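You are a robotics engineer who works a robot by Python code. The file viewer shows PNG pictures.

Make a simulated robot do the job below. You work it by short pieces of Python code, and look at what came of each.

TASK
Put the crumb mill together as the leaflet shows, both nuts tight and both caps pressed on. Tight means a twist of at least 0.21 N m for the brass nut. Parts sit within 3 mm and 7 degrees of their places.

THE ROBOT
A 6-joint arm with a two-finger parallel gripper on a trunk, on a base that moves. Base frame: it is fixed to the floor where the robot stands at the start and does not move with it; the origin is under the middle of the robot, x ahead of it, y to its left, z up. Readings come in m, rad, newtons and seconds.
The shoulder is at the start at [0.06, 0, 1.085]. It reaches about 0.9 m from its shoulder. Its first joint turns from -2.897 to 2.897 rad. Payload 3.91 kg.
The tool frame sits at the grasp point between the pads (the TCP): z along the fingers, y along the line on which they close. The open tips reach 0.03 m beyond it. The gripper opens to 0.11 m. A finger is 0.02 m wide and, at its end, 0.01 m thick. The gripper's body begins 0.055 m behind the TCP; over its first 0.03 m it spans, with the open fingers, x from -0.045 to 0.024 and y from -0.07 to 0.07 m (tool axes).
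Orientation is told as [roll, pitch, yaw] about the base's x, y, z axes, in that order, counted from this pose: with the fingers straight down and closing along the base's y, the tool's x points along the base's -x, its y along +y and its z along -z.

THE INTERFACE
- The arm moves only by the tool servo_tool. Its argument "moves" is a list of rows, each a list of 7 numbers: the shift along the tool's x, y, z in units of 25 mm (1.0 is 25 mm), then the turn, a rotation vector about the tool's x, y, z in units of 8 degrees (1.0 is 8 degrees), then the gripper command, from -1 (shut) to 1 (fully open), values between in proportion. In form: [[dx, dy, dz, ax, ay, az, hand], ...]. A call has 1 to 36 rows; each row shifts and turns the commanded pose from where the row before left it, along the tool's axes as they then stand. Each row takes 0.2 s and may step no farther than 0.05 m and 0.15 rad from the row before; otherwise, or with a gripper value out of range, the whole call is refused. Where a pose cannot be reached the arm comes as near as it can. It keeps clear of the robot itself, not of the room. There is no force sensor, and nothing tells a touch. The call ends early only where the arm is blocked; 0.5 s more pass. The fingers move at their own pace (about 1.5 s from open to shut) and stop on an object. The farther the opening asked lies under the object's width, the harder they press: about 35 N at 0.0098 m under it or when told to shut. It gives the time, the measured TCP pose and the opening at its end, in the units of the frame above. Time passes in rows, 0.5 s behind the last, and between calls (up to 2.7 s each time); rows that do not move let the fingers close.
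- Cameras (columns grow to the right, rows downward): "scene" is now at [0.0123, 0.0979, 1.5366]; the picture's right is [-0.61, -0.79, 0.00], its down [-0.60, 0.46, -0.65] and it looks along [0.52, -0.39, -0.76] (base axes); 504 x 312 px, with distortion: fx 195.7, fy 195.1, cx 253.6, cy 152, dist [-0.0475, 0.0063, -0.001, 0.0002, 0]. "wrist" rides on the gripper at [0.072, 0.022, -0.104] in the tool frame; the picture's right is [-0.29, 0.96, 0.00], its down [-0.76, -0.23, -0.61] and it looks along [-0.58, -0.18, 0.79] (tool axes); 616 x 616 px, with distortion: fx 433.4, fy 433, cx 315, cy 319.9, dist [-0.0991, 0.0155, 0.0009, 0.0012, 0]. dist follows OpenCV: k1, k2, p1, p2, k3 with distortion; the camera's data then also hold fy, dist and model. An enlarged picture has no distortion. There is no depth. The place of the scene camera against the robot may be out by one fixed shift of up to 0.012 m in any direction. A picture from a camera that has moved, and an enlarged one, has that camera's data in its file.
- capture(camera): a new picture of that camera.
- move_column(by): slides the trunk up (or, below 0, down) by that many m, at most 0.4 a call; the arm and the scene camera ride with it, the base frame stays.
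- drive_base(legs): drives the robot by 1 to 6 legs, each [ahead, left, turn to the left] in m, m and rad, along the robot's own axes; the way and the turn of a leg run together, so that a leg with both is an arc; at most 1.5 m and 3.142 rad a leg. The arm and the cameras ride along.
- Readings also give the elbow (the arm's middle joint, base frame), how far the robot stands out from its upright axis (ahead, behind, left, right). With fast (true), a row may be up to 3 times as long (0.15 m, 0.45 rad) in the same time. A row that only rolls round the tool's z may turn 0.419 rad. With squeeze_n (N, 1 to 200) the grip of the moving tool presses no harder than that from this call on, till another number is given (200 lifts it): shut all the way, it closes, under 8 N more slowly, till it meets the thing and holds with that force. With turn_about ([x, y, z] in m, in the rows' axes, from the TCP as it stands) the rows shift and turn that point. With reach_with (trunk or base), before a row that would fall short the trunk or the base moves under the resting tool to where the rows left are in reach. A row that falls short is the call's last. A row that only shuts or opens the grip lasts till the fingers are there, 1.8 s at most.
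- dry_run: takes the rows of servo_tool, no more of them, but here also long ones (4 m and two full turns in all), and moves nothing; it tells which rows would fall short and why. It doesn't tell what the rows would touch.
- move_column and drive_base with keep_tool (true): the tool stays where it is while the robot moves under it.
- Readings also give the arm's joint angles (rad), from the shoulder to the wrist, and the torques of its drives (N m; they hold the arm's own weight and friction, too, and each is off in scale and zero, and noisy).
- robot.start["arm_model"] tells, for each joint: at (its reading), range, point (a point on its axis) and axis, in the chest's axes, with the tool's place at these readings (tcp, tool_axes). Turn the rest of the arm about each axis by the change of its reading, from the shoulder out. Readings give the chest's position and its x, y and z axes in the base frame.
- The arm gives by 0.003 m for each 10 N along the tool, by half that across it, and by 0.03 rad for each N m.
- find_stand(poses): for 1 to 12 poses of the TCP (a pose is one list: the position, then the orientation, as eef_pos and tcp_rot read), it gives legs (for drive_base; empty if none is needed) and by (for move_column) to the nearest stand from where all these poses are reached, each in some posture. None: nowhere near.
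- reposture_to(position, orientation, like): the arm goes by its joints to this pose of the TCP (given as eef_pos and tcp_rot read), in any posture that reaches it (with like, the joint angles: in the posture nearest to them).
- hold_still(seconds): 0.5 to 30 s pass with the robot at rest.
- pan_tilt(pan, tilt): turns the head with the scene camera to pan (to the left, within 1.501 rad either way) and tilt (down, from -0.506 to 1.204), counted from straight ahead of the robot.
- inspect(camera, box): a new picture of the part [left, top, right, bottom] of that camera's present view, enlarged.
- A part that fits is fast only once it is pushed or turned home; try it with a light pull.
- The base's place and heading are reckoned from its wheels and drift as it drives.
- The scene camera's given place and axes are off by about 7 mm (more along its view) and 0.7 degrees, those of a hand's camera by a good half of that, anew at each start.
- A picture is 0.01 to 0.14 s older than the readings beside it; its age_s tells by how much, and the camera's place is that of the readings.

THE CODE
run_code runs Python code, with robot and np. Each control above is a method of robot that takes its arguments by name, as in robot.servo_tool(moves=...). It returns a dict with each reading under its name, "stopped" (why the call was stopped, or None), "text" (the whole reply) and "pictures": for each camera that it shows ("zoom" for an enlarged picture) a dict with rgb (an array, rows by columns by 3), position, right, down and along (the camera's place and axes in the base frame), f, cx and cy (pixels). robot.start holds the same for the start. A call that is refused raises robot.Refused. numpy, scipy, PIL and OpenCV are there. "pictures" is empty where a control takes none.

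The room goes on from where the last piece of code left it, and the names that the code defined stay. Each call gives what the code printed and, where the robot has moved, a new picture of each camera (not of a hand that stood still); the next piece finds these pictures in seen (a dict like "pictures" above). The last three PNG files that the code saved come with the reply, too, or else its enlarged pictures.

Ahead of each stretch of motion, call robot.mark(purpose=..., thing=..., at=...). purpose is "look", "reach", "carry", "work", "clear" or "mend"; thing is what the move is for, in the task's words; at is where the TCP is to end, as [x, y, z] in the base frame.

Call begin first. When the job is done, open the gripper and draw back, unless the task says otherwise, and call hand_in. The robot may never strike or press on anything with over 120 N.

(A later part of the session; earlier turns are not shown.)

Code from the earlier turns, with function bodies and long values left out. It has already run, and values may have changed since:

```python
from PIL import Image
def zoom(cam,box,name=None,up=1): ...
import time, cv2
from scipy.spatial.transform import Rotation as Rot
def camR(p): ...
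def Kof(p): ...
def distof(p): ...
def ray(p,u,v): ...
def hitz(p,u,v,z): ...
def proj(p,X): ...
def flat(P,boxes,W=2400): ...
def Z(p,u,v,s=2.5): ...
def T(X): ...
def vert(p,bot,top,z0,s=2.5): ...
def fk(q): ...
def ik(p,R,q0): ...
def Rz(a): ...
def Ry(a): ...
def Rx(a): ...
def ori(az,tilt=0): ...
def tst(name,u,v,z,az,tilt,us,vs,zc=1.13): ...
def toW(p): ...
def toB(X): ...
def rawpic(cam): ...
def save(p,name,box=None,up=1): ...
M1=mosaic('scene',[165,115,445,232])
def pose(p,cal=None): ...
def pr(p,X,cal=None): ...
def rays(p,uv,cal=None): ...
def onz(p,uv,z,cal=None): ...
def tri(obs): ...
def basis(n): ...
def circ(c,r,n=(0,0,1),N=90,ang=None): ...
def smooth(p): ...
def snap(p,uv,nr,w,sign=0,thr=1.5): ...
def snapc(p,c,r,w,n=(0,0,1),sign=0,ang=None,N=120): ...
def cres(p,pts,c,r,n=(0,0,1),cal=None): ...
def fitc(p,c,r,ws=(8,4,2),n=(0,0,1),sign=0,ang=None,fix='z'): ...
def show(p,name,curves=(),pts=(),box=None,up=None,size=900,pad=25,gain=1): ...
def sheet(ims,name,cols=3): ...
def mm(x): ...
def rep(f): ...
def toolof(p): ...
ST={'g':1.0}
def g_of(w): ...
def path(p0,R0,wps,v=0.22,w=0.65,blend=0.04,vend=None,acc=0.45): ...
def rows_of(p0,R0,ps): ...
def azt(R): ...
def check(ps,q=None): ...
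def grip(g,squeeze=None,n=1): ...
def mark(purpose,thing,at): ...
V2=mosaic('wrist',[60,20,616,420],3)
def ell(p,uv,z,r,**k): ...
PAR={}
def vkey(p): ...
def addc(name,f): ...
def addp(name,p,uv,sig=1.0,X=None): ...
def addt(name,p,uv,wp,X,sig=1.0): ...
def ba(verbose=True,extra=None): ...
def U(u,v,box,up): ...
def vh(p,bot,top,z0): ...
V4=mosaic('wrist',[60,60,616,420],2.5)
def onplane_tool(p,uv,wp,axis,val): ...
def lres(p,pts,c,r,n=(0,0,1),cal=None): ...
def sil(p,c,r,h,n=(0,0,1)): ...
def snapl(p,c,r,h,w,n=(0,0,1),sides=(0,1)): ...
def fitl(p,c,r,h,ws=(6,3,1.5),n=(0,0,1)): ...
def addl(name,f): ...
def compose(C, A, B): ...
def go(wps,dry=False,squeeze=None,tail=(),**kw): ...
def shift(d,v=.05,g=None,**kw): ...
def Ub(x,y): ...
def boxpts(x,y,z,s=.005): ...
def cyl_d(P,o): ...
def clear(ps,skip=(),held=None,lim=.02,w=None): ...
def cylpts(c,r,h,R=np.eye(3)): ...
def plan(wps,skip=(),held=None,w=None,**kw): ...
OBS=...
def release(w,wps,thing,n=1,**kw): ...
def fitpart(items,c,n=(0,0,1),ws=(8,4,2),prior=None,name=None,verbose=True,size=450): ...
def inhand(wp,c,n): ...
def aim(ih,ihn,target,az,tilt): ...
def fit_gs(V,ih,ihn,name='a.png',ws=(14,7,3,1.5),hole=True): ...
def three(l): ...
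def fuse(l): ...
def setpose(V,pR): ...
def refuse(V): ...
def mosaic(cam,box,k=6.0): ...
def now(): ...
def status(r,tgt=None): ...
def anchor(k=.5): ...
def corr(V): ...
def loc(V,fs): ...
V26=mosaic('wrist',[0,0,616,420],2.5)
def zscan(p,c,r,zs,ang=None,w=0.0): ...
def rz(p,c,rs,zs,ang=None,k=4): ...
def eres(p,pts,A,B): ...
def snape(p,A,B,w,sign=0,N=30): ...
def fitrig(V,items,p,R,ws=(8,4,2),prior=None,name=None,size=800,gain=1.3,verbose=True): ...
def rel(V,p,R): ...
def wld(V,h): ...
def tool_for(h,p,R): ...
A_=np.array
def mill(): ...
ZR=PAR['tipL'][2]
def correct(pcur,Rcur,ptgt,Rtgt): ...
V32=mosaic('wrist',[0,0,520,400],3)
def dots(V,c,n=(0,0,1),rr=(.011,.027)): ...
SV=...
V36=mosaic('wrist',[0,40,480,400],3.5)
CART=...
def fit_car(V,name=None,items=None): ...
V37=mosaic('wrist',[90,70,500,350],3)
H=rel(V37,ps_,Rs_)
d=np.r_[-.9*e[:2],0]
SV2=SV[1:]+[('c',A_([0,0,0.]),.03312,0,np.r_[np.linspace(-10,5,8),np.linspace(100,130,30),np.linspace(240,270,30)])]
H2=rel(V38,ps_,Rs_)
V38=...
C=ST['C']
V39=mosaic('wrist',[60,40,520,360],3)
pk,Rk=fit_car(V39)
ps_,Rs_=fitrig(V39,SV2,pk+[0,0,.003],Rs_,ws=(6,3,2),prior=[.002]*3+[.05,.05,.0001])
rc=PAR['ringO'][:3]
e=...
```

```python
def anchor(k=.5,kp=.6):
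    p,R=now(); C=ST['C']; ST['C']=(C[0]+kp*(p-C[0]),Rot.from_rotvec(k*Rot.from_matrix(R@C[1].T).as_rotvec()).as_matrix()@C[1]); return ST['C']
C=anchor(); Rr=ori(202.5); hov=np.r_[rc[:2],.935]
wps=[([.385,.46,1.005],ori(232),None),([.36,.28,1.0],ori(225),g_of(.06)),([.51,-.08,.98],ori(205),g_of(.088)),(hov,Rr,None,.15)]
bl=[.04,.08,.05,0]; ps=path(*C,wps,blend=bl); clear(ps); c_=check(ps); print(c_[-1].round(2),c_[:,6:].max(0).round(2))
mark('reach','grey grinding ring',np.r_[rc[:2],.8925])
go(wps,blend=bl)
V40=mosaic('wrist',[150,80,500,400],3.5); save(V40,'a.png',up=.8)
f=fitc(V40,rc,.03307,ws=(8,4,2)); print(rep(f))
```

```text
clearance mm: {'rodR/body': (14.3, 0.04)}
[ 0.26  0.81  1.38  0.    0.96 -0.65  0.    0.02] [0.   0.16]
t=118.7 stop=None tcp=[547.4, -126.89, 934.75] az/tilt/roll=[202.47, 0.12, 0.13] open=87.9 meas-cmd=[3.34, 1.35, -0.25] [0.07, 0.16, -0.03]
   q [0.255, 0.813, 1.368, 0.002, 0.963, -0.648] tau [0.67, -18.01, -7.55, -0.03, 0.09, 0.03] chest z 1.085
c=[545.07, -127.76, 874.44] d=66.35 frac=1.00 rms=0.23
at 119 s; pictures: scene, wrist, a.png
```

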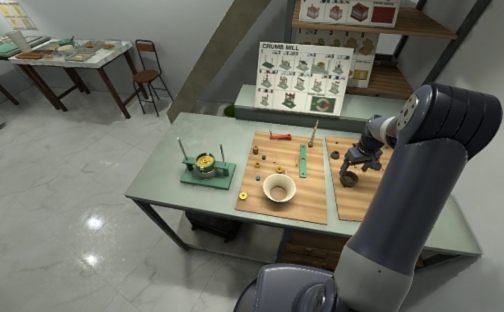

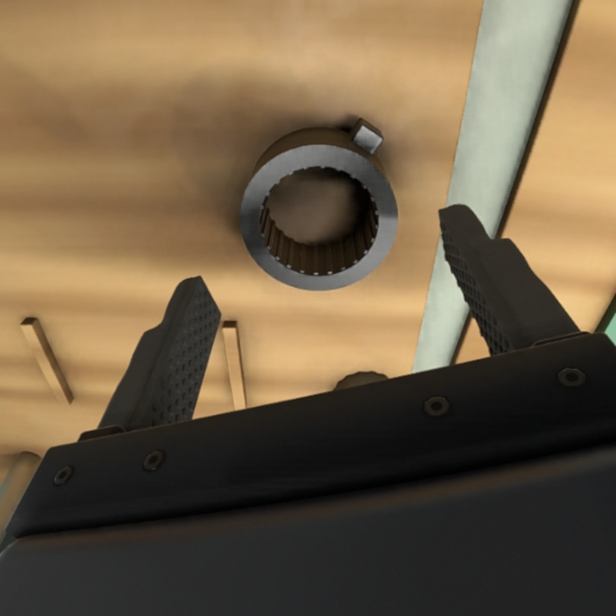

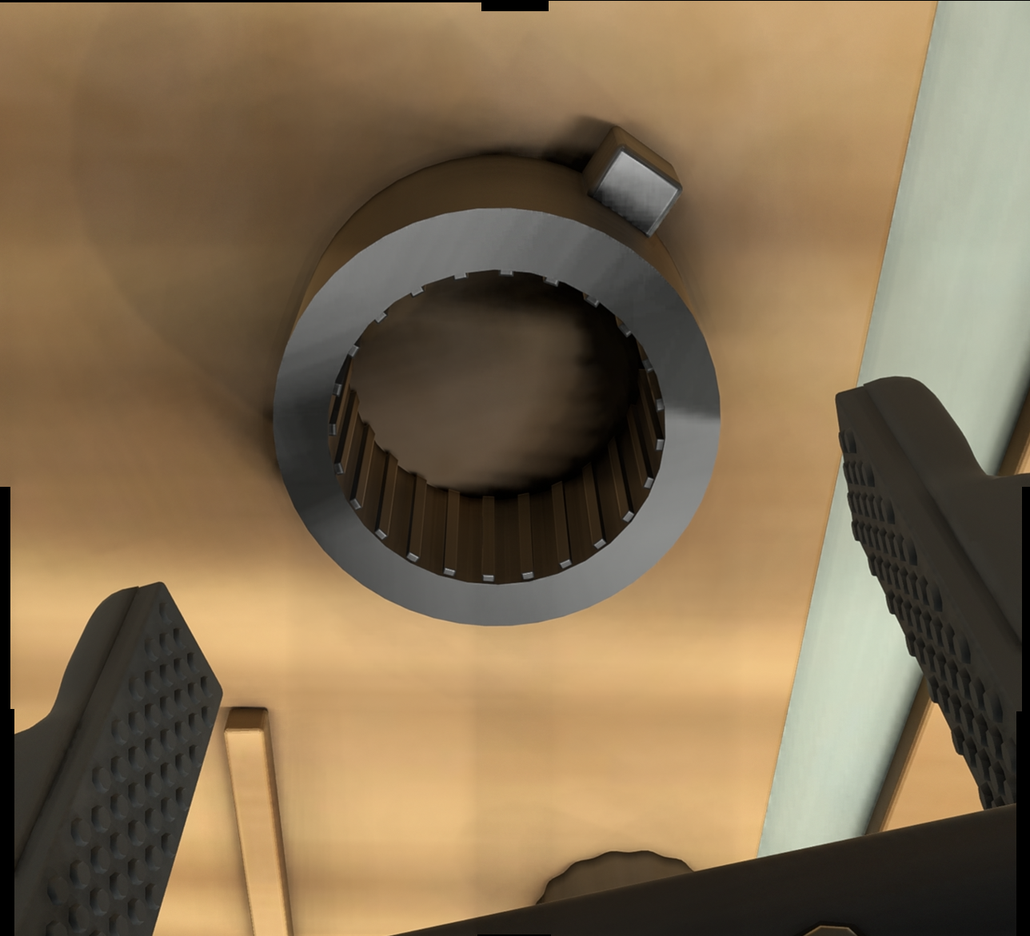

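```python
rc_=f['c']; 
zl=rc_[2]-.0163
for z in(zl-.002,zl,zl+.002):
    cs=onz(V40,[(621,146),(683,187),(651,235),(589,192)],z)-rc_; a=np.arctan2(*cs[:2].mean(0)[1::-1]); print(round(z,4),np.degrees(a).round(2),mm((cs@Rz(np.degrees(a)))[:,:2]))
C=anchor(kp=.5)
tg=np.r_[rc_[:2],rc_[2]+.019]
go([(tg+[0,0,.02],Rr,g_of(.084),.08),(tg,Rr,None,.05)],blend=.008)
V41=mosaic('wrist',[180,120,480,400],3.5)
f=fitc(V41,rc_,.03307,ws=(8,4,2),fix='r'); print(rep(f)); p,R=now(); ihs=R.T@(f['c']-p); print('ring top in tool',mm(ihs))
if np.linalg.norm(ihs[:2])<.003 and .0165<ihs[2]<.0215:
    grip(g_of(.0595),squeeze=22)
V42=mosaic('wrist',[180,120,480,400],3.5); save(V42,'a.png',up=.8)
```

```text
0.8561 -179.9 [[40.39, 3.74], [36.75, -3.74], [31.24, -0.65], [35.24, 6.93]]
0.8581 -179.77 [[40.79, 3.69], [37.18, -3.69], [31.74, -0.63], [35.71, 6.86]]
0.8601 -179.65 [[41.2, 3.65], [37.61, -3.65], [32.23, -0.61], [36.18, 6.79]]
t=119.8 stop=None tcp=[544.45, -127.54, 892.53] az/tilt/roll=[202.4, -0.25, 0.1] open=83.8 meas-cmd=[-0.62, 0.22, -0.91] [0.19, -0.19, -0.1]
   q [0.26, 0.883, 1.395, 0.005, 0.86, -0.654] tau [0.98, -19.32, -6.65, 0.01, -0.09, 0.0] chest z 1.085
c=[544.49, -128.22, 873.54] d=66.14 frac=0.97 rms=0.24
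ring top in tool [0.31, -0.68, 18.99]
t=121.2 stop=None tcp=[545.14, -127.58, 893.4] az/tilt/roll=[202.46, -0.16, 0.07] open=64.8 meas-cmd=[0.07, 0.18, -0.03] [0.13, -0.12, -0.04]
   q [0.258, 0.883, 1.391, 0.003, 0.866, -0.653] tau [0.86, -18.08, -5.87, -0.31, -0.19, 0.09] chest z 1.0851
at 121 s; pictures: scene, wrist, a.png
```

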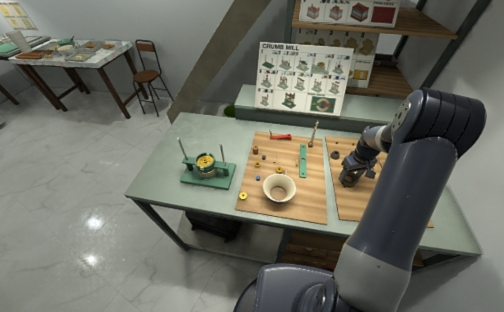

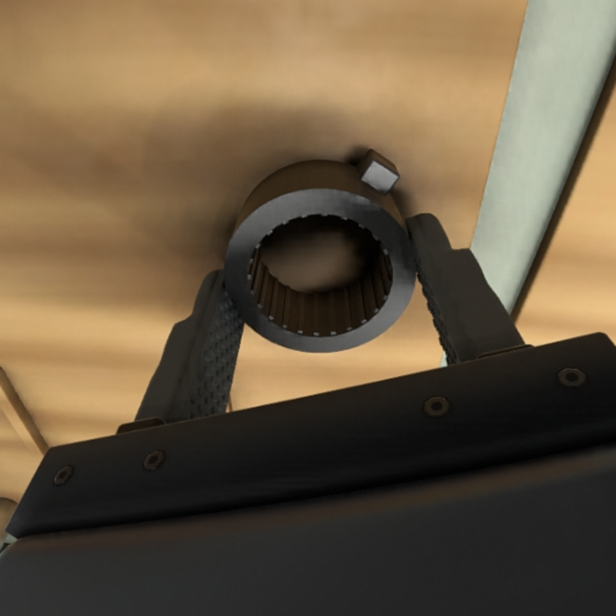

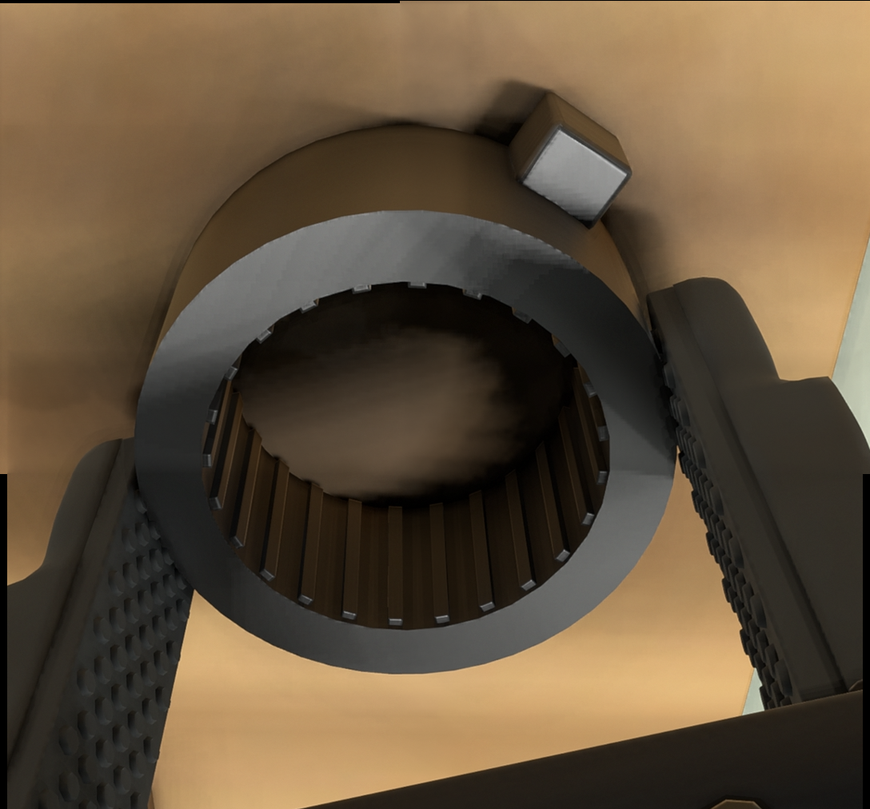

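```python
p,R=now(); f=fitc(V42,p+R@[.0003,-.0003,.0195],.03307,ws=(8,4,2),fix='r'); rc_=f['c']; print(rep(f))
for dz in(-.018,-.0165,-.015):
    cs=onz(V42,A_([(562,124),(631,173),(595,224),(523,178)])/.8,rc_[2]+dz)-rc_; a=np.arctan2(*cs[:2].mean(0)[1::-1]); print(dz,np.degrees(a).round(2),mm((cs@Rz(np.degrees(a)))[:,:2]))
cs=onz(V42,A_([(562,124),(631,173)])/.8,rc_[2]-.0165)-rc_; la=np.degrees(np.arctan2(*cs.mean(0)[1::-1])); lw=np.linalg.norm(cs[0]-cs[1])/2; lr=np.linalg.norm(cs.mean(0)[:2])
RG=[('c',A_([0,0,0.]),.03307,0,None),('e',A_([-.0345,lw,-.0165]),A_([-lr+.001,lw,-.0165]),0),('e',A_([-.0345,-lw,-.0165]),A_([-lr+.001,-lw,-.0165]),0),('e',A_([-lr,-lw+.001,-.0165]),A_([-lr,lw-.001,-.0165]),0)]
pr_,Rr_=fitrig(V42,RG,rc_,Rz(la-180),ws=(4,2),prior=[.01]*3+[.05]*3,name='b.png'); H=rel(V42,pr_,Rr_); print(mm(H[0]))
print('ring height',rz(V42,rc_,np.array([.0329,.0331]),rc_[2]-np.arange(.022,.034,.0002),ang=np.linspace(175,230,40),k=2),rc_[2])
# notch walls
for uv in((1128,403),(1110,446),(1236,480),(1205,510)):
    X=onz(V36,A_(uv)/.8,.92215+.0176)-[.47462,.45432,0]; print('notch',mm(Rz(-.39)@X))
```

```text
c=[544.71, -128.03, 874.57] d=66.14 frac=0.91 rms=0.30
-0.018 151.58 [[40.44, 5.2], [40.52, -5.2], [33.3, -5.64], [32.91, 5.13]]
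-0.0165 152.25 [[40.77, 5.15], [40.73, -5.15], [33.58, -5.49], [33.31, 5.16]]
-0.015 152.91 [[41.1, 5.09], [40.95, -5.09], [33.87, -5.35], [33.73, 5.19]]
rig [544.73, -128.04, 874.53] yaw -27.83 lean [-0.04 -0.1 ] [(66, 0.97, -0.1), (30, 0.9, 0.0), (13, 0.69, -0.4)]
[0.61, -0.3, 18.87]
ring height [(np.float64(66.2), np.float64(845.17), 14.9), (np.float64(65.8), np.float64(844.37), 14.8)] 0.8745728858884273
notch [-39.08, -8.72, 939.75]
notch [-33.78, -7.33, 939.75]
notch [-39.34, 8.31, 939.75]
notch [-34.21, 7.64, 939.75]
at 121 s; pictures: b.png
```

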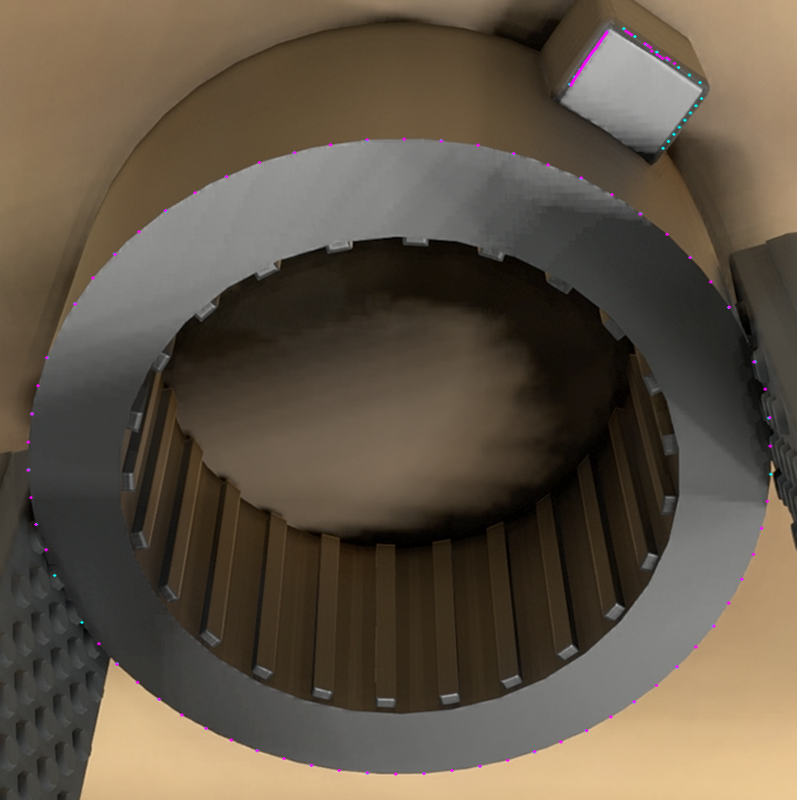

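```python
pcar=A_([.4747,.4548,.9222]); del OBS['ring']
C=anchor(kp=.5); held=H[0]+np.vstack([cylpts([0,0,-.0295],.033,.0295),boxpts((-.041,.041),(-.005,.005),(-.0295,-.017))])@H[1].T
ph,Rm=tool_for(H,[*pcar[:2],.9773],Rz(.7)); pd=ph+[0,0,.955-.9773]; print(azt(Rm))
wps=[(C[0]+[0,0,.02],C[1],None,.08),(C[0]+[0,0,.10],C[1],None),([.40,.14,1.015],ori(215),None),([.35,.38,1.02],ori(229),None),([.40,.457,1.015],Rm,None,.16),(ph+[0,0,.014],Rm,None,.12),(ph,Rm,None,.06)]
bl=[.002,.05,.08,.06,.03,.007,0]; ps=path(*C,wps,blend=bl); clear(ps,held=held); c_=check(ps); print(c_[-1].round(2),c_[:,6:].max(0).round(2))
mark('carry','grey grinding ring',pd)
go(wps,blend=bl)
V43=mosaic('wrist',[60,60,520,400],3.5); save(V43,'a.png',up=.8)
pk,Rk=fit_car(V43,'b.png'); pr_,Rr_=fitrig(V43,RG,*wld(V43,H),ws=(6,3,2),prior=[.01]*3+[.05]*3); H2=rel(V43,pr_,Rr_); print(mm(H2[0]),'offset',mm(pr_-pk))
```

```text
(np.float64(230.99), np.float64(-0.09), np.float64(-0.0))
clearance mm: {'carM/held': (7.8, 0.98), 'table/held': (11.0, 0.0)}
[-0.84  1.01  0.78 -0.    1.35 -0.05  0.    0.02] [0.   0.13]
t=127.2 stop=None tcp=[471.43, 453.87, 993.65] az/tilt/roll=[231.01, -0.14, -0.09] open=64.8 meas-cmd=[-3.41, -1.57, -2.52] [-0.01, -0.1, 0.02]
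   q [-0.834, 1.002, 0.801, -0.002, 1.335, -0.056] tau [0.83, -22.98, -10.96, 0.02, 0.11, 0.06] chest z 1.0848
rig [474.83, 454.64, 920.34] yaw 0.33 lean [0.04 0.11] [(30, 0.93, 0.1), (30, 0.6, -0.2), (31, 0.77, 0.1), (5, 0.4, -0.1)]
rig [471.8, 453.39, 973.9] yaw 0.70 lean [-0.79 -0.19] [(55, 0.76, 0.1), (28, 0.89, 0.2), (30, 0.47, -1.1), (27, 0.74, -0.1)]
[0.19, -0.56, 19.75] offset [-3.03, -1.25, 53.56]
at 127 s; pictures: scene, wrist, a.png, b.png
```

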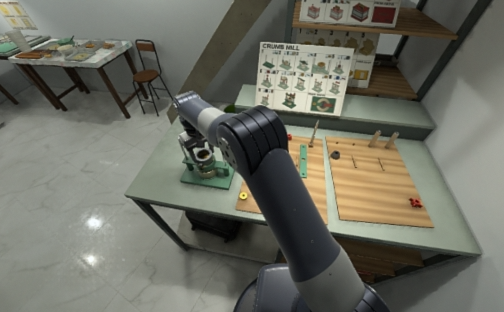

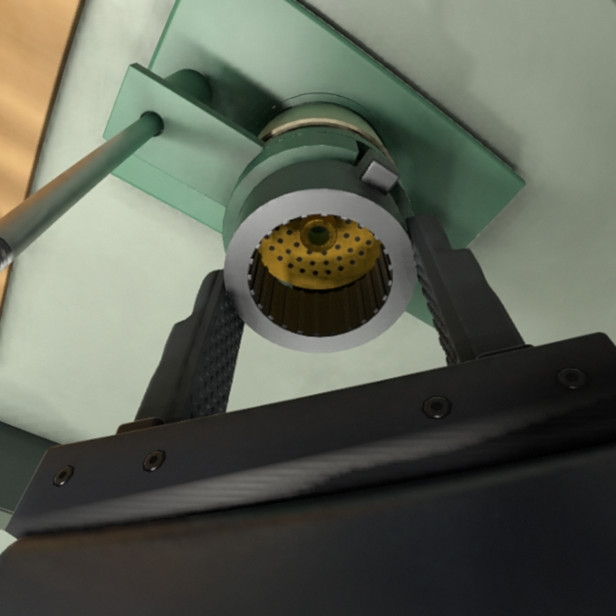

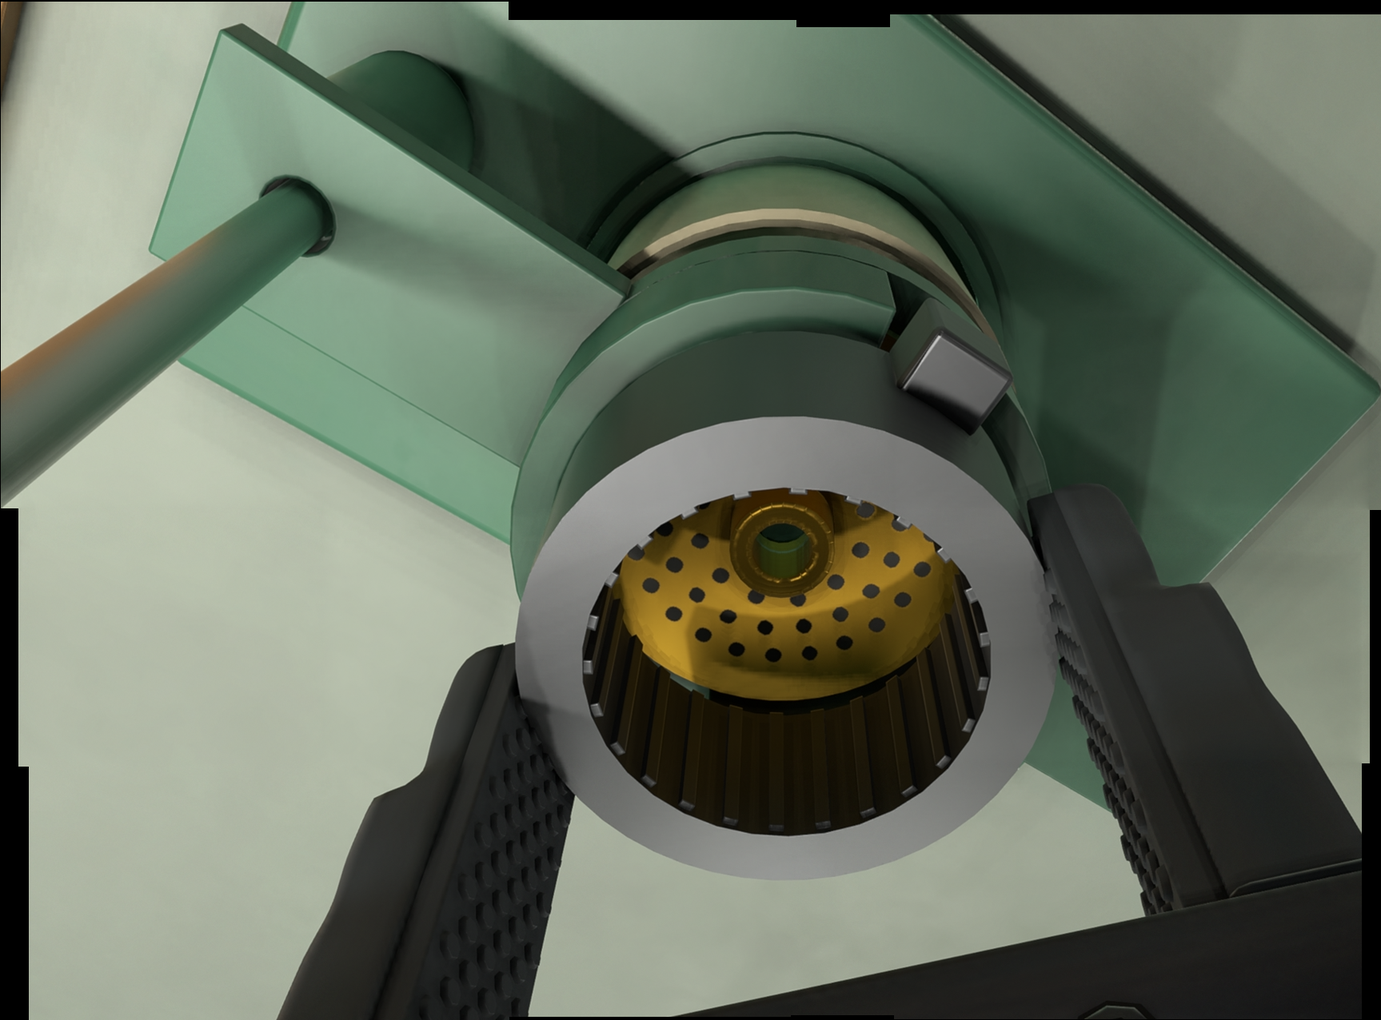

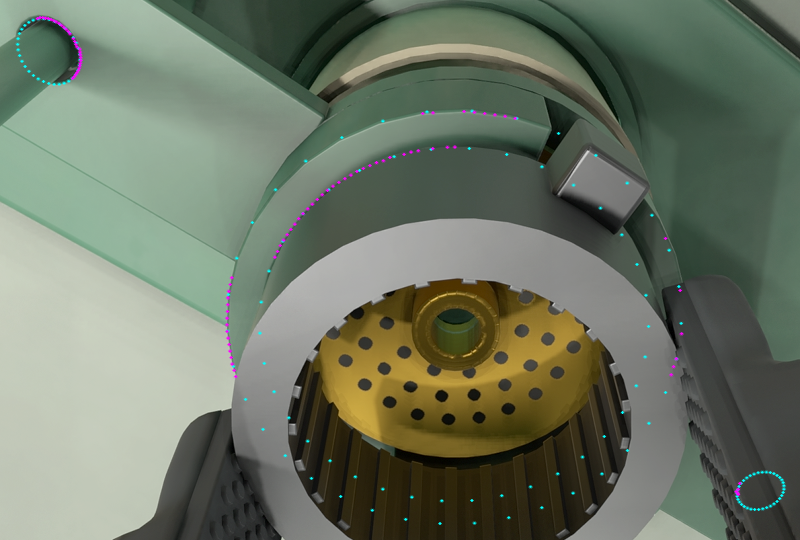

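```python
pk36,Rk36=fit_car(V36)
for uv in((410,95),(331,328),(842,386),(722,563)):
    print(mm(Rk36.T@(onz(V36,A_(uv)/.8,pk36[2])-pk36)))
def refine_items(V,items,p,R,w=3):
    "shift edges and radii of a model onto a picture whose pose is trusted"
    out=[]; yaw=np.degrees(np.arctan2(R[1,0],R[0,0]))
    for it in items:
        if it[0]=='e':
            pts=snape(V,p+R@it[1],p+R@it[2],w,it[3]); X=(onz(V,pts,(p+R@it[1])[2])-p)@R; t=(it[2]-it[1])/np.linalg.norm(it[2]-it[1]); n=A_([-t[1],t[0],0]); d=np.median((X-it[1])@n)
            out.append(('e',it[1]+d*n,it[2]+d*n,it[3])); print('edge',round(d*1000,2),np.std((X-it[1])@n).round(5))
        else: out.append(it)
    return out
ED=[('e',A_([-.0165,-.094,0]),A_([-.0165,-.040,0]),0),('e',A_([-.014,-.0962,0]),A_([.014,-.0962,0]),0)]
ED=refine_items(V36,ED,pk36,Rk36,8); ED=refine_items(V36,ED,pk36,Rk36,2)
rodb=Rk36.T@(np.r_[PAR['rodR'][:2],pcar[2]]-pcar)
fl=fitl(V36,pk36+Rk36@rodb,.00392,np.linspace(.005,.06,30)); print(mm(Rk36.T@(fl['c']-pk36)),mm(rodb),fl['r'],fl['n'])
MILL=ED+[('c',A_([0,0,.0176]),.03985,0,np.r_[np.linspace(200,255,25),np.linspace(285,300,10)]),('c',A_([0,-.08,0]),.005,0,np.linspace(70,260,40),1),('l',Rk36.T@(fl['c']-pk36),fl['r'],np.linspace(.005,.06,30),(0,1)),('c',A_([0,0,-.062]),.0404,0,np.linspace(180,250,30))]
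def fit_car(V,name=None,items=None,ws=(8,4,2)): return fitrig(V,MILL if items is None else items,pcar,Rz(.39),ws=ws,prior=[.0005]*3+[.0003,.0003,.0005],name=name)
for V_ in(V36,V37,V38,V39): fit_car(V_)
pk,Rk=fit_car(V43,'b.png')
RG[0]=('c',A_([0,0,0.]),.03307,0,np.r_[np.linspace(-55,65,40),np.linspace(150,290,50)])
pr_,Rr_=fitrig(V43,RG+[('c',A_([0,0,-.0295]),.03307,0,np.linspace(200,270,30))],*wld(V43,H),ws=(6,3,2),prior=[.01]*3+[.05]*3,name='a.png'); H2=rel(V43,pr_,Rr_); print(mm(H2[0]),'offset',mm(pr_-pk),'foot',mm(pr_-.0295*Rr_[:,2]-pk))
```

```text
rig [474.62, 454.32, 922.17] yaw 0.39 lean [0.04 0.12] [(24, 0.71, 0.4), (65, 0.78, -0.1), (33, 0.85, 0.2), (35, 0.89, 0.2)]
[-15.99, -95.62, -0.21]
[15.17, -95.76, -0.18]
[-16.09, -37.07, -0.09]
[15.45, -38.93, -0.07]
edge -0.71 1e-05
edge 0.34 1e-05
edge -0.0 1e-05
edge -0.0 1e-05
numpy/_core/_methods.py:222: RuntimeWarning: Degrees of freedom <= 0 for slice
  ret = _var(a, axis=axis, dtype=dtype, out=out, ddof=ddof,
numpy/_core/_methods.py:180: RuntimeWarning: invalid value encountered in divide
  arrmean = um.true_divide(arrmean, div, out=arrmean,
numpy/_core/_methods.py:214: RuntimeWarning: invalid value encountered in scalar divide
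  ret = ret.dtype.type(ret / rcount)
[-727.96, -1592.27, -3.76] [0.31, -79.95, -0.16] 1.6803148403866837 [-0.00039561 -0.00083608  1.        ]
<string>:8: RuntimeWarning: invalid value encountered in sqrt
rig [474.56, 454.36, 922.54] yaw 0.39 lean [0.01 0.  ] [(30, 1.0, 0.0), (30, 1.0, 0.1), (35, 0.83, 0.1), (33, 0.94, 0.2), (18, 0.11, 1.5)]
rig [474.4, 454.81, 922.28] yaw 0.39 lean [0. 0.] [(29, 1.0, 0.0), (30, 1.0, 0.0), (35, 0.86, 0.1), (37, 0.95, 0.2), (11, 0.18, 1.6)]
rig [474.69, 454.97, 922.91] yaw 0.38 lean [0.01 0.01] [(30, 1.0, 0.1), (30, 1.0, 0.0), (35, 0.86, 0.1), (34, 0.91, 0.2), (12, 0.92, 0.5), (11, 0.18, 1.7)]
rig [474.65, 454.99, 923.71] yaw 0.39 lean [0.01 0.01] [(30, 1.0, 0.1), (30, 1.0, -0.1), (35, 0.91, -0.2), (36, 0.94, 0.2), (8, 1.0, 0.3), (16, 0.0, 1.8)]
rig [474.16, 454.88, 922.53] yaw 0.37 lean [0.01 0.  ] [(30, 1.0, 0.0), (30, 1.0, 0.0), (35, 0.74, -0.1), (30, 0.93, 0.2), (12, 0.17, 1.6)]
Traceback (most recent call last):
  File "code85", line 20, in <module>
    pk,Rk=fit_car(V43,'b.png')
          ~~~~~~~^^^^^^^^^^^^^
  File "code85", line 18, in fit_car
    def fit_car(V,name=None,items=None,ws=(8,4,2)): return fitrig(V,MILL if items is None else items,pcar,Rz(.39),ws=ws,prior=[.0005]*3+[.0003,.0003,.0005],name=name)
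                                                           ~~~~~~^^^^^^^^^^^^^^^^^^^^^^^^^^^^^^^^^^^^^^^^^^^^^^^^^^^^^^^^^^^^^^^^^^^^^^^^^^^^^^^^^^^^^^^^^^^^^^^^^^^^^
ValueError: cannot convert float NaN to integer
at 127 s; pictures: none, as the robot has not moved
```

```python
MILL=ED+[('c',A_([0,0,.0176]),.03985,0,np.r_[np.linspace(200,255,25),np.linspace(285,300,10)]),('c',A_([0,-.08,0]),.005,0,np.linspace(70,260,40),1),('l',rodb,.00392,np.linspace(.005,.05,30),(0,1))]
for V_ in(V36,V37,V38,V39): fit_car(V_)
pk,Rk=fit_car(V43,'b.png')
RG[0]=('c',A_([0,0,0.]),.03307,0,np.r_[np.linspace(-55,65,40),np.linspace(150,290,50)])
RGb=RG+[('c',A_([0,0,-.0295]),.03307,0,np.linspace(200,270,30))]
pr_,Rr_=fitrig(V43,RGb,*wld(V43,H),ws=(6,3,2),prior=[.01]*3+[.05]*3,name='a.png'); H2=rel(V43,pr_,Rr_); print(mm(H2[0]),'offset',mm(pr_-pk),'foot',mm(pr_-.0295*Rr_[:,2]-pk))
```

```text
rig [474.62, 454.33, 922.45] yaw 0.37 lean [ 0. -0.] [(30, 1.0, 0.1), (30, 1.0, 0.1), (35, 0.91, -0.0), (33, 0.88, 0.2), (22, 0.73, 0.5)]
rig [474.44, 454.78, 922.21] yaw 0.37 lean [ 0. -0.] [(29, 1.0, 0.1), (30, 1.0, 0.0), (35, 0.91, 0.0), (37, 0.95, 0.2), (19, 0.84, 0.2)]
rig [474.74, 454.92, 922.8] yaw 0.37 lean [ 0. -0.] [(30, 1.0, 0.1), (30, 1.0, 0.0), (35, 0.89, -0.2), (33, 0.94, 0.2), (18, 0.89, 0.6)]
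rig [474.68, 454.97, 923.66] yaw 0.38 lean [0. 0.] [(30, 1.0, 0.1), (30, 1.0, -0.0), (35, 0.91, -0.2), (33, 0.94, 0.2), (25, 0.76, 0.2)]
rig [474.2, 454.87, 922.47] yaw 0.36 lean [ 0. -0.] [(30, 1.0, 0.1), (30, 1.0, 0.0), (35, 0.77, -0.2), (30, 0.93, 0.2), (20, 0.65, 0.2)]
rig [471.74, 453.32, 973.89] yaw 0.19 lean [-0.87  0.64] [(74, 0.8, 0.1), (28, 0.89, 0.0), (30, 0.6, -0.7), (22, 0.68, -0.4), (26, 0.85, 0.2)]
[0.28, -0.56, 19.76] offset [-2.46, -1.55, 51.43] foot [-2.02, -1.88, 21.93]
at 127 s; pictures: b.png, a.png
```

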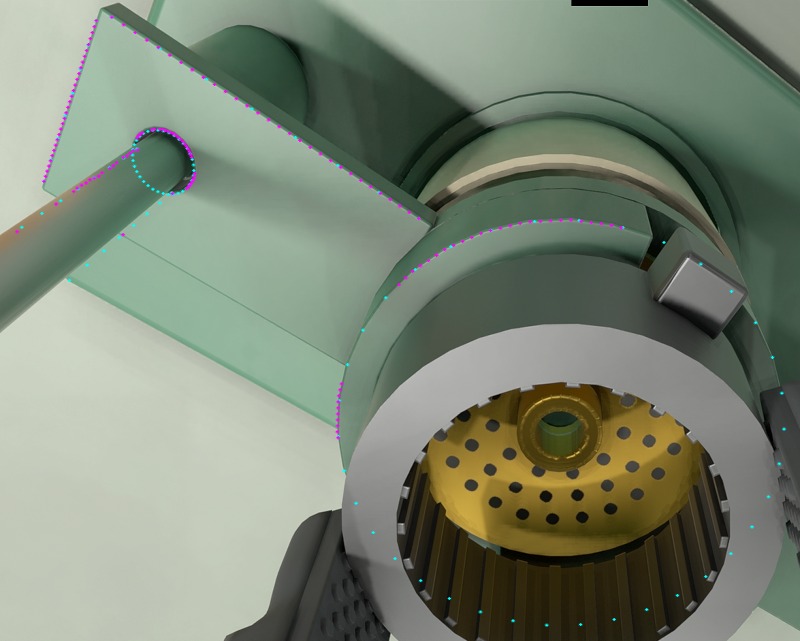

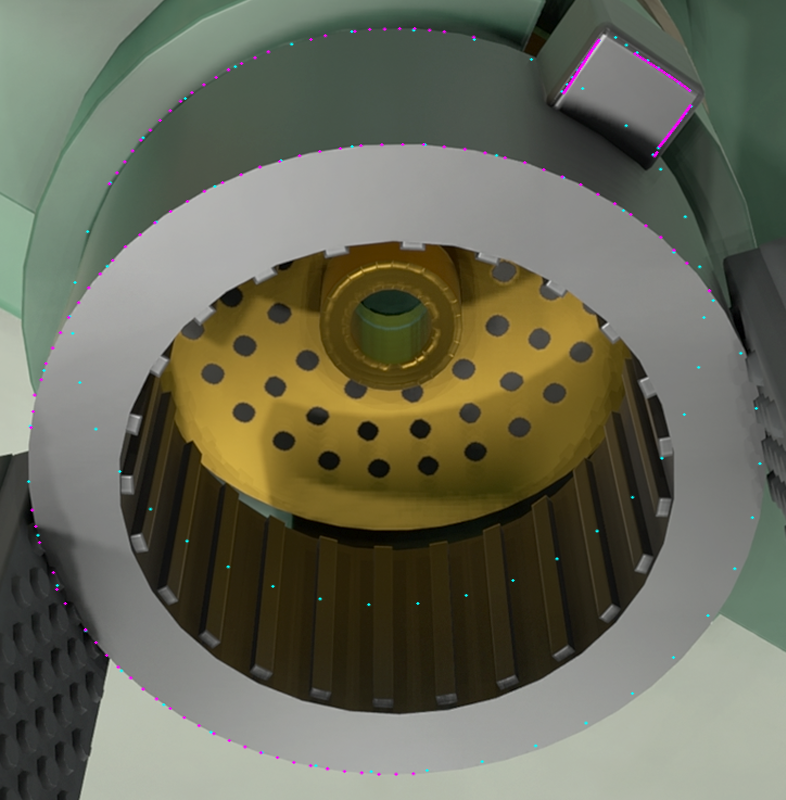

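```python
ims=[]
for V_ in(V32,V36,V43):
    S_=sil(V_,np.r_[PAR['rodR'][:2],.922],.00392,np.linspace(0,.07,15)); ims.append(show(V_,None,S_,size=600))
sheet(ims,'a.png')
M43=mosaic('scene',[165,125,250,195]); save(M43,'b.png',up=2)
print([rep(fitc(M43,np.r_[PAR[n_][:2],ZR],.003,ws=(2,1.5,1.2),sign=-1)) for n_ in('rodL',)])
```

```text
['c=[474.41, 535.07, 1043.25] d=6.00 frac=1.00 rms=0.19']
at 127 s; pictures: a.png, b.png
```

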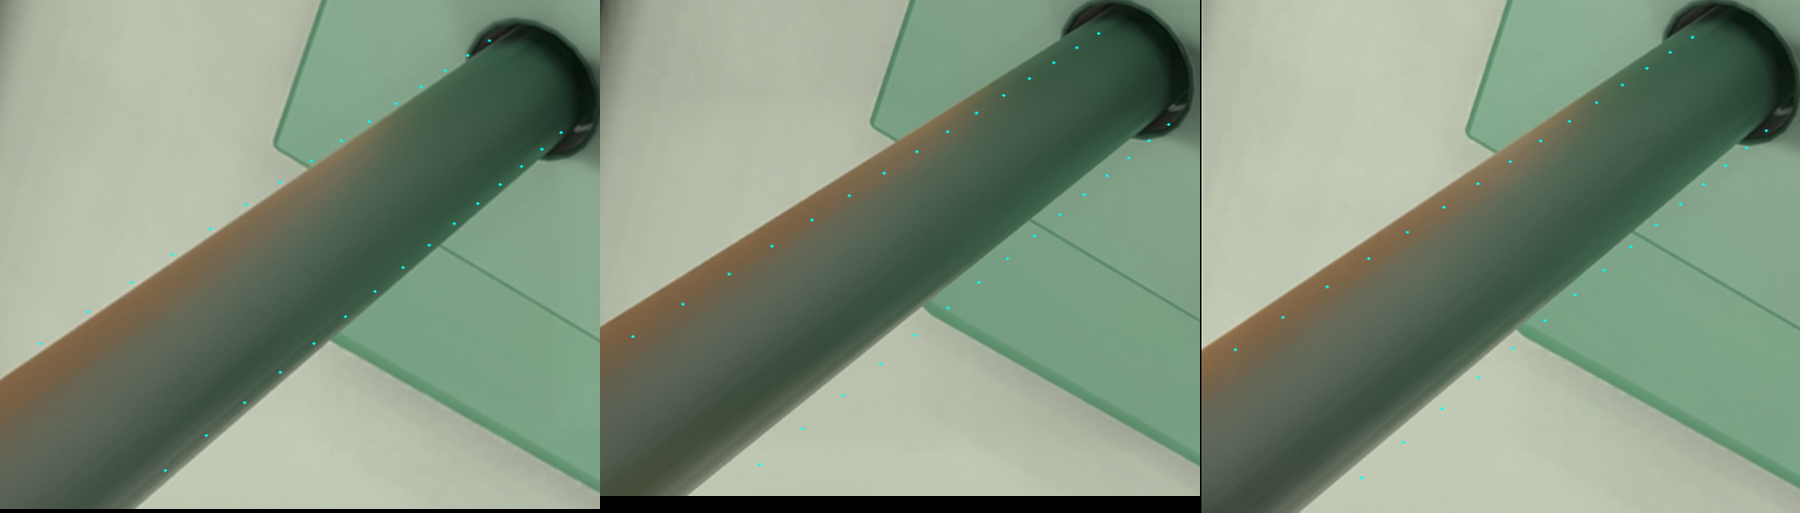

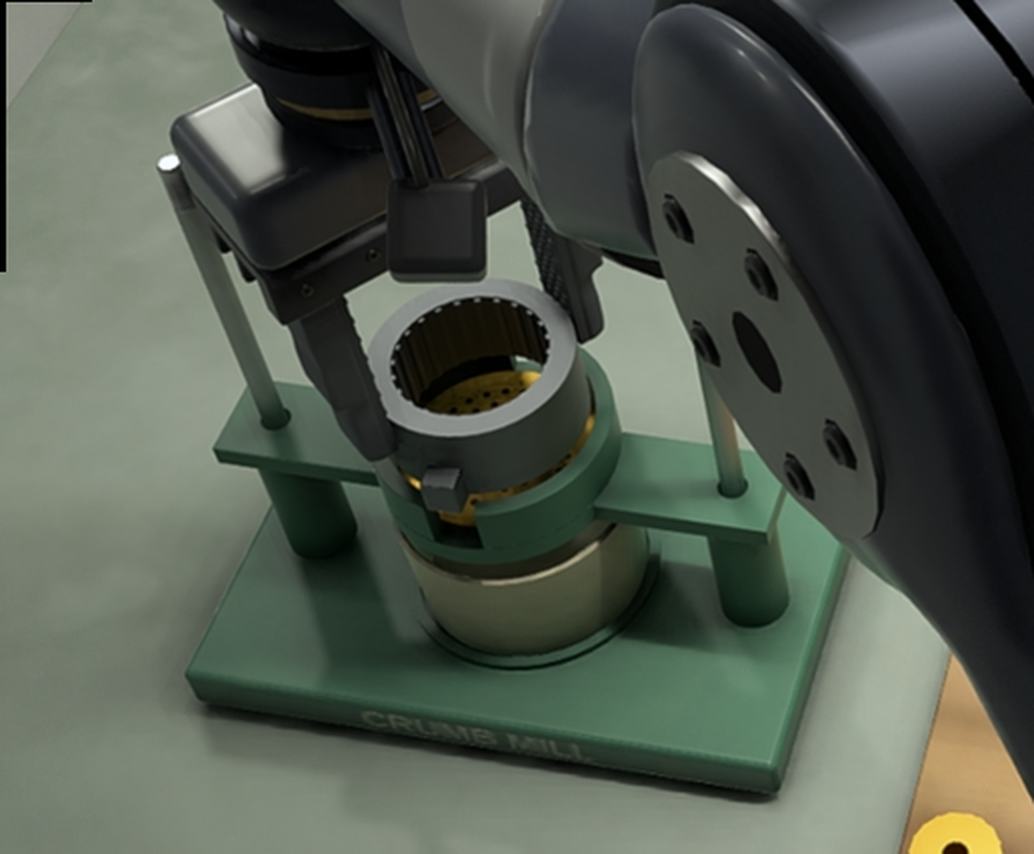

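```python
pk,Rk=fit_car(V43,ws=(18,9,4,2))
it=[(V43,'c',0,.03307,0,np.r_[np.linspace(-55,55,40),np.linspace(160,285,50)]),(V43,'c',-.0295,.03307,0,np.linspace(200,270,30))]
c,n=fitpart(it,pr_,ws=(6,3,2),name='a.png',size=800)
c,n=fitpart(it[:1],pr_,ws=(6,3,2))
print('V42',rep(fitc(V42,rc_,.03307,ws=(4,2),fix='r',ang=np.r_[np.linspace(-85,25,40),np.linspace(130,255,50)])))
f=fitc(M43,pr_,.03307,ws=(2,1.5),ang=np.r_[np.linspace(-40,60,30),np.linspace(140,290,50)]); print(rep(f))
f=fitc(M43,pcar+[0,0,.0176],.03985,ws=(2,1.5),ang=np.r_[np.linspace(200,330,50)]); print(rep(f))
a=cv2.warpAffine(V43['rgb'],A_([[1,0,V42['cx']-V43['cx']],[0,1,V42['cy']-V43['cy']]]),V42['rgb'].shape[1::-1])
g1=cv2.cvtColor(a,cv2.COLOR_RGB2GRAY); g2=cv2.cvtColor(V42['rgb'],cv2.COLOR_RGB2GRAY); Image.fromarray(np.dstack([g1,g2,g2])).save('b.png')
```

```text
rig [474.21, 454.86, 922.45] yaw 0.36 lean [ 0. -0.] [(30, 1.0, 0.1), (30, 1.0, 0.0), (35, 0.77, -0.2), (31, 0.94, 0.2), (20, 0.75, 0.2)]
fit [471.31, 453.22, 974.84] lean deg [-0.21  0.25] [(87, 0.95, -0.05), (30, 0.37, -0.05)]
fit [471.27, 453.22, 974.93] lean deg [-0.08  0.12] [(87, 0.95, -0.03)]
V42 c=[544.72, -128.04, 874.55] d=66.14 frac=0.93 rms=0.25
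c=[473.13, 454.35, 973.89] d=66.25 frac=0.86 rms=0.20
c=[474.95, 455.09, 939.8] d=79.92 frac=0.92 rms=0.20
at 127 s; pictures: a.png, b.png
```

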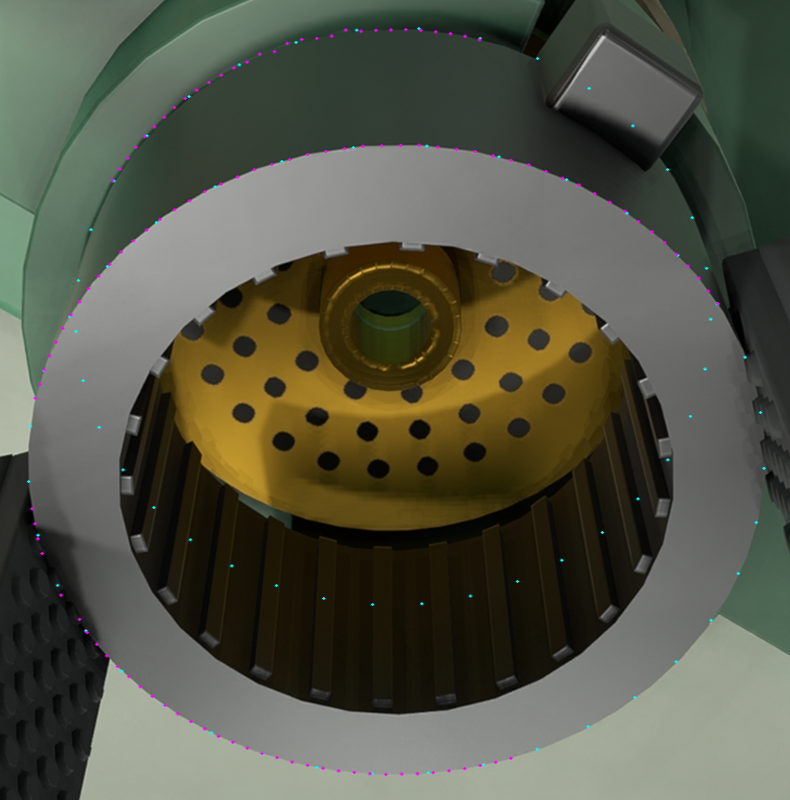

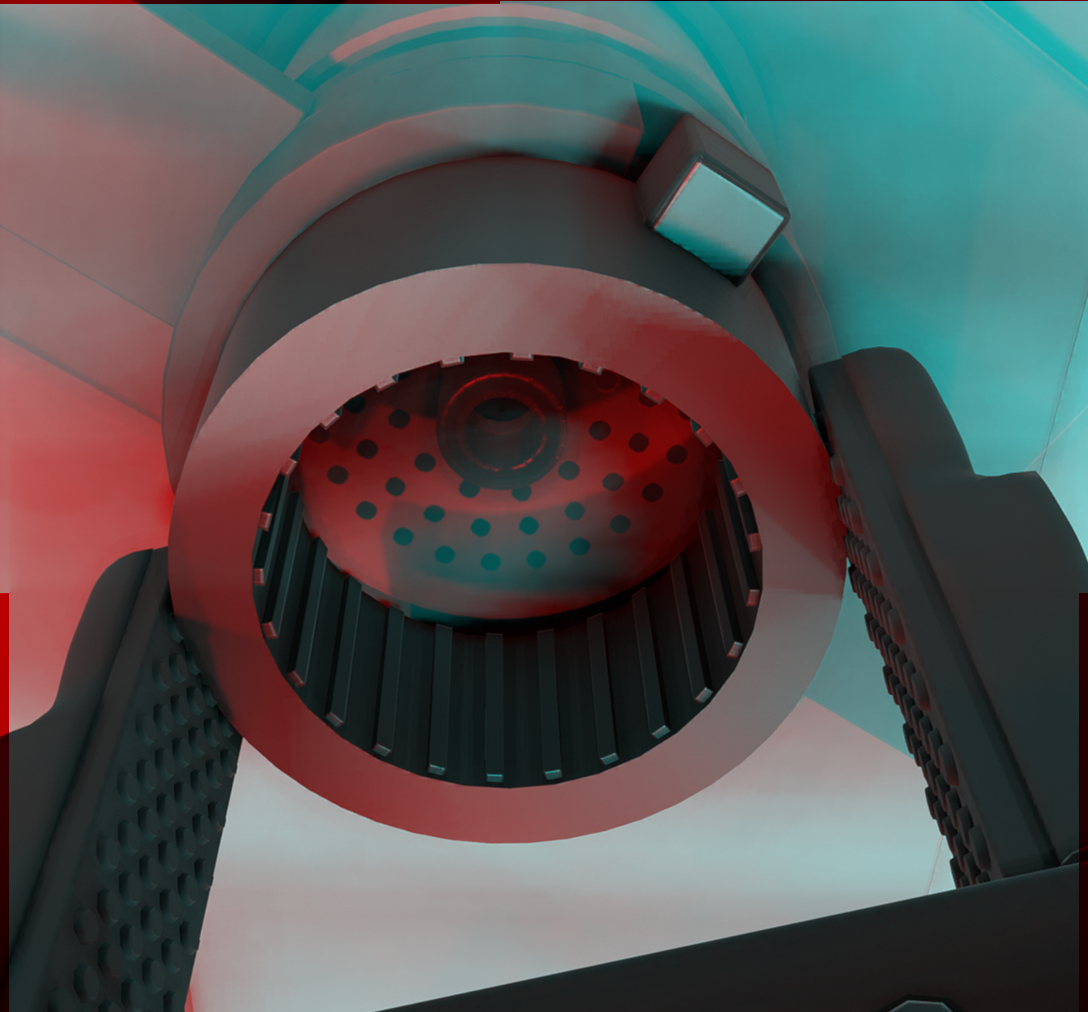

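```python
def overlay(Va,Vb,name):
    s=Vb['f']/Va['f']; a=cv2.warpAffine(Va['rgb'],A_([[s,0,Vb['cx']-s*Va['cx']],[0,s,Vb['cy']-s*Va['cy']]]),Vb['rgb'].shape[1::-1])
    g1=cv2.cvtColor(a,cv2.COLOR_RGB2GRAY); g2=cv2.cvtColor(Vb['rgb'],cv2.COLOR_RGB2GRAY); Image.fromarray(np.dstack([g1,g2,g2])).save(name)
shift([.0024,.0013,-.0036],v=.02)
def ring_off():
    V=mosaic('wrist',[60,60,480,380],3.5)
    pk,Rk=fit_car(V,ws=(14,7,4,2))
    it=[(V,'c',0,.03307,0,np.r_[np.linspace(-55,55,40),np.linspace(160,285,50)])]; p_,R_=wld(V,H)
    c,n=fitpart(it,p_,ws=(4,2)); print('slip',mm(c-p_),'offset',mm(p_-.0295*R_[:,2]-pk),'yaw',np.degrees(np.arctan2(R_[1,0],R_[0,0])).round(2))
    return V,p_-.0295*R_[:,2]-pk,np.linalg.norm(c-p_)
V44,e,sl=ring_off(); save(V44,'a.png',up=.7)
```

```text
t=127.8 stop=None tcp=[474.36, 455.66, 990.85] az/tilt/roll=[231.06, -0.13, -0.13] open=64.8 meas-cmd=[-2.87, -1.08, -1.72] [-0.05, -0.13, 0.07]
   q [-0.833, 1.014, 0.787, -0.002, 1.337, -0.058] tau [1.31, -24.57, -10.53, 0.0, -0.08, -0.02] chest z 1.0848
rig [474.55, 454.93, 922.53] yaw 0.37 lean [ 0. -0.] [(30, 1.0, -0.0), (30, 1.0, 0.1), (35, 0.91, -0.2), (32, 1.0, 0.2), (24, 0.71, 0.5)]
fit [474.22, 455.01, 972.12] lean deg [-0.11  0.14] [(86, 0.97, -0.04)]
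slip [-0.06, 0.0, 0.14] offset [-0.21, 0.05, 19.95] yaw 0.77
at 128 s; pictures: scene, wrist, a.png
```

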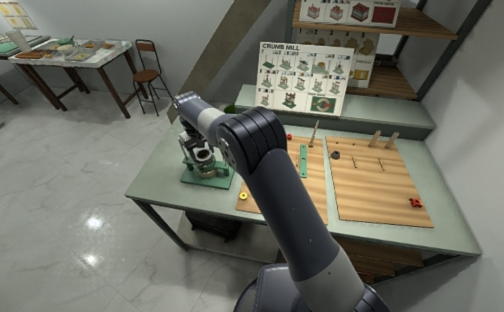

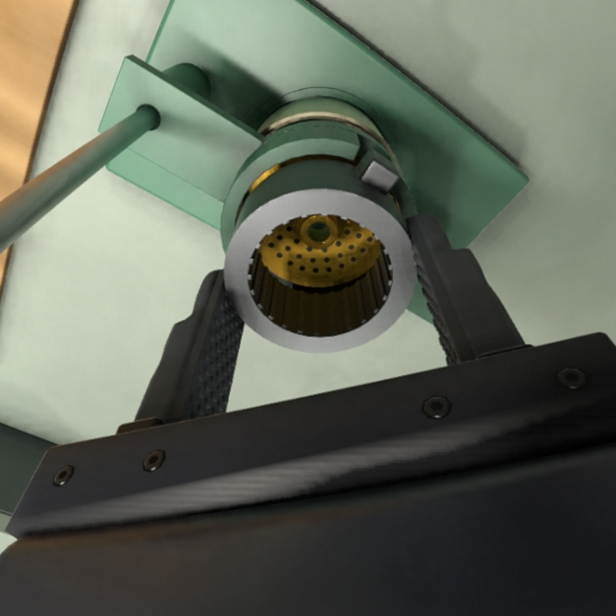

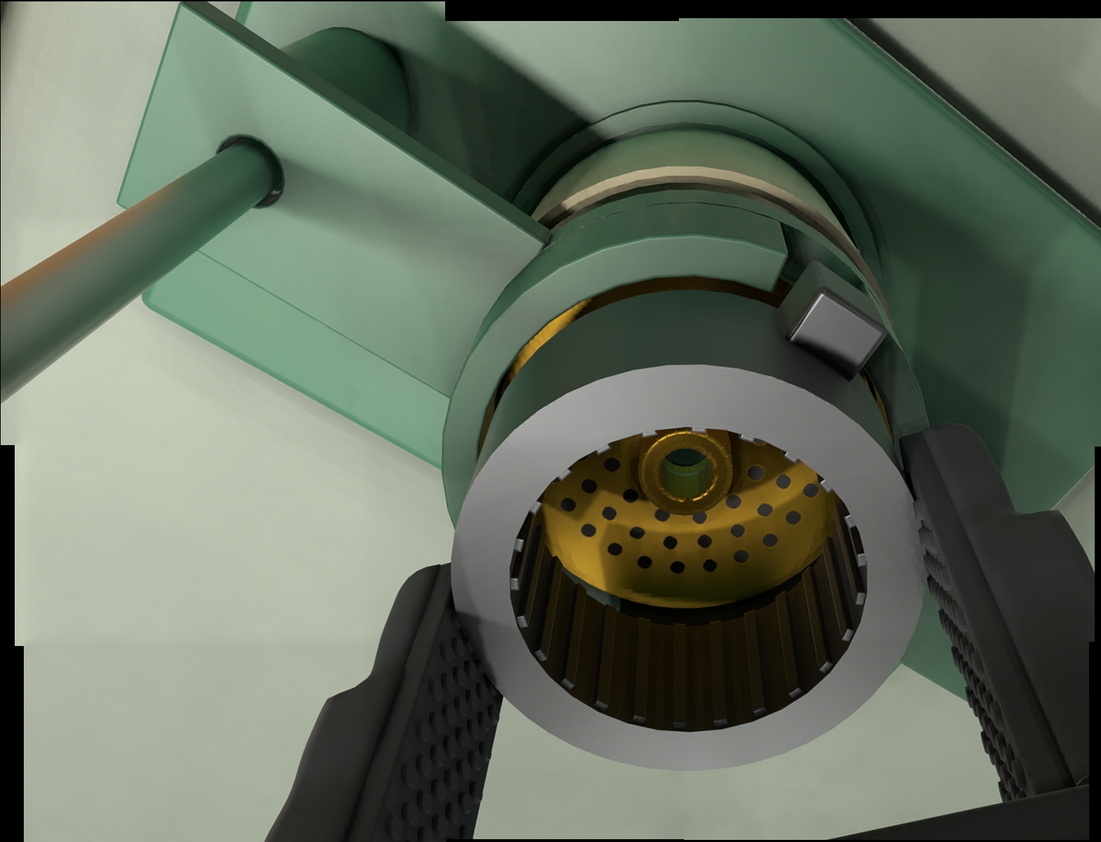

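```python
shift([.0001,0,.0026-e[2]],v=.02)
V45,e,sl=ring_off(); save(V45,'a.png',up=.7)
M45=mosaic('scene',[175,135,240,190]); save(M45,'b.png',up=2.2)
```

```text
t=129.2 stop=None tcp=[474.71, 455.59, 974.26] az/tilt/roll=[231.03, -0.17, -0.12] open=64.8 meas-cmd=[-2.63, -1.15, -0.96] [-0.01, -0.15, 0.04]
   q [-0.833, 1.035, 0.801, -0.002, 1.3, -0.058] tau [0.78, -24.1, -10.37, 0.03, -0.05, -0.02] chest z 1.0848
rig [474.56, 455.03, 923.21] yaw 0.37 lean [0. 0.] [(30, 1.0, 0.1), (30, 1.0, -0.0), (35, 0.8, -0.3), (32, 0.91, 0.2), (22, 0.73, -0.3)]
fit [474.55, 454.93, 955.56] lean deg [-0.1   0.11] [(85, 0.98, -0.04)]
slip [-0.07, -0.01, 0.17] offset [0.14, -0.1, 2.69] yaw 0.74
at 129 s; pictures: scene, wrist, a.png, b.png
```

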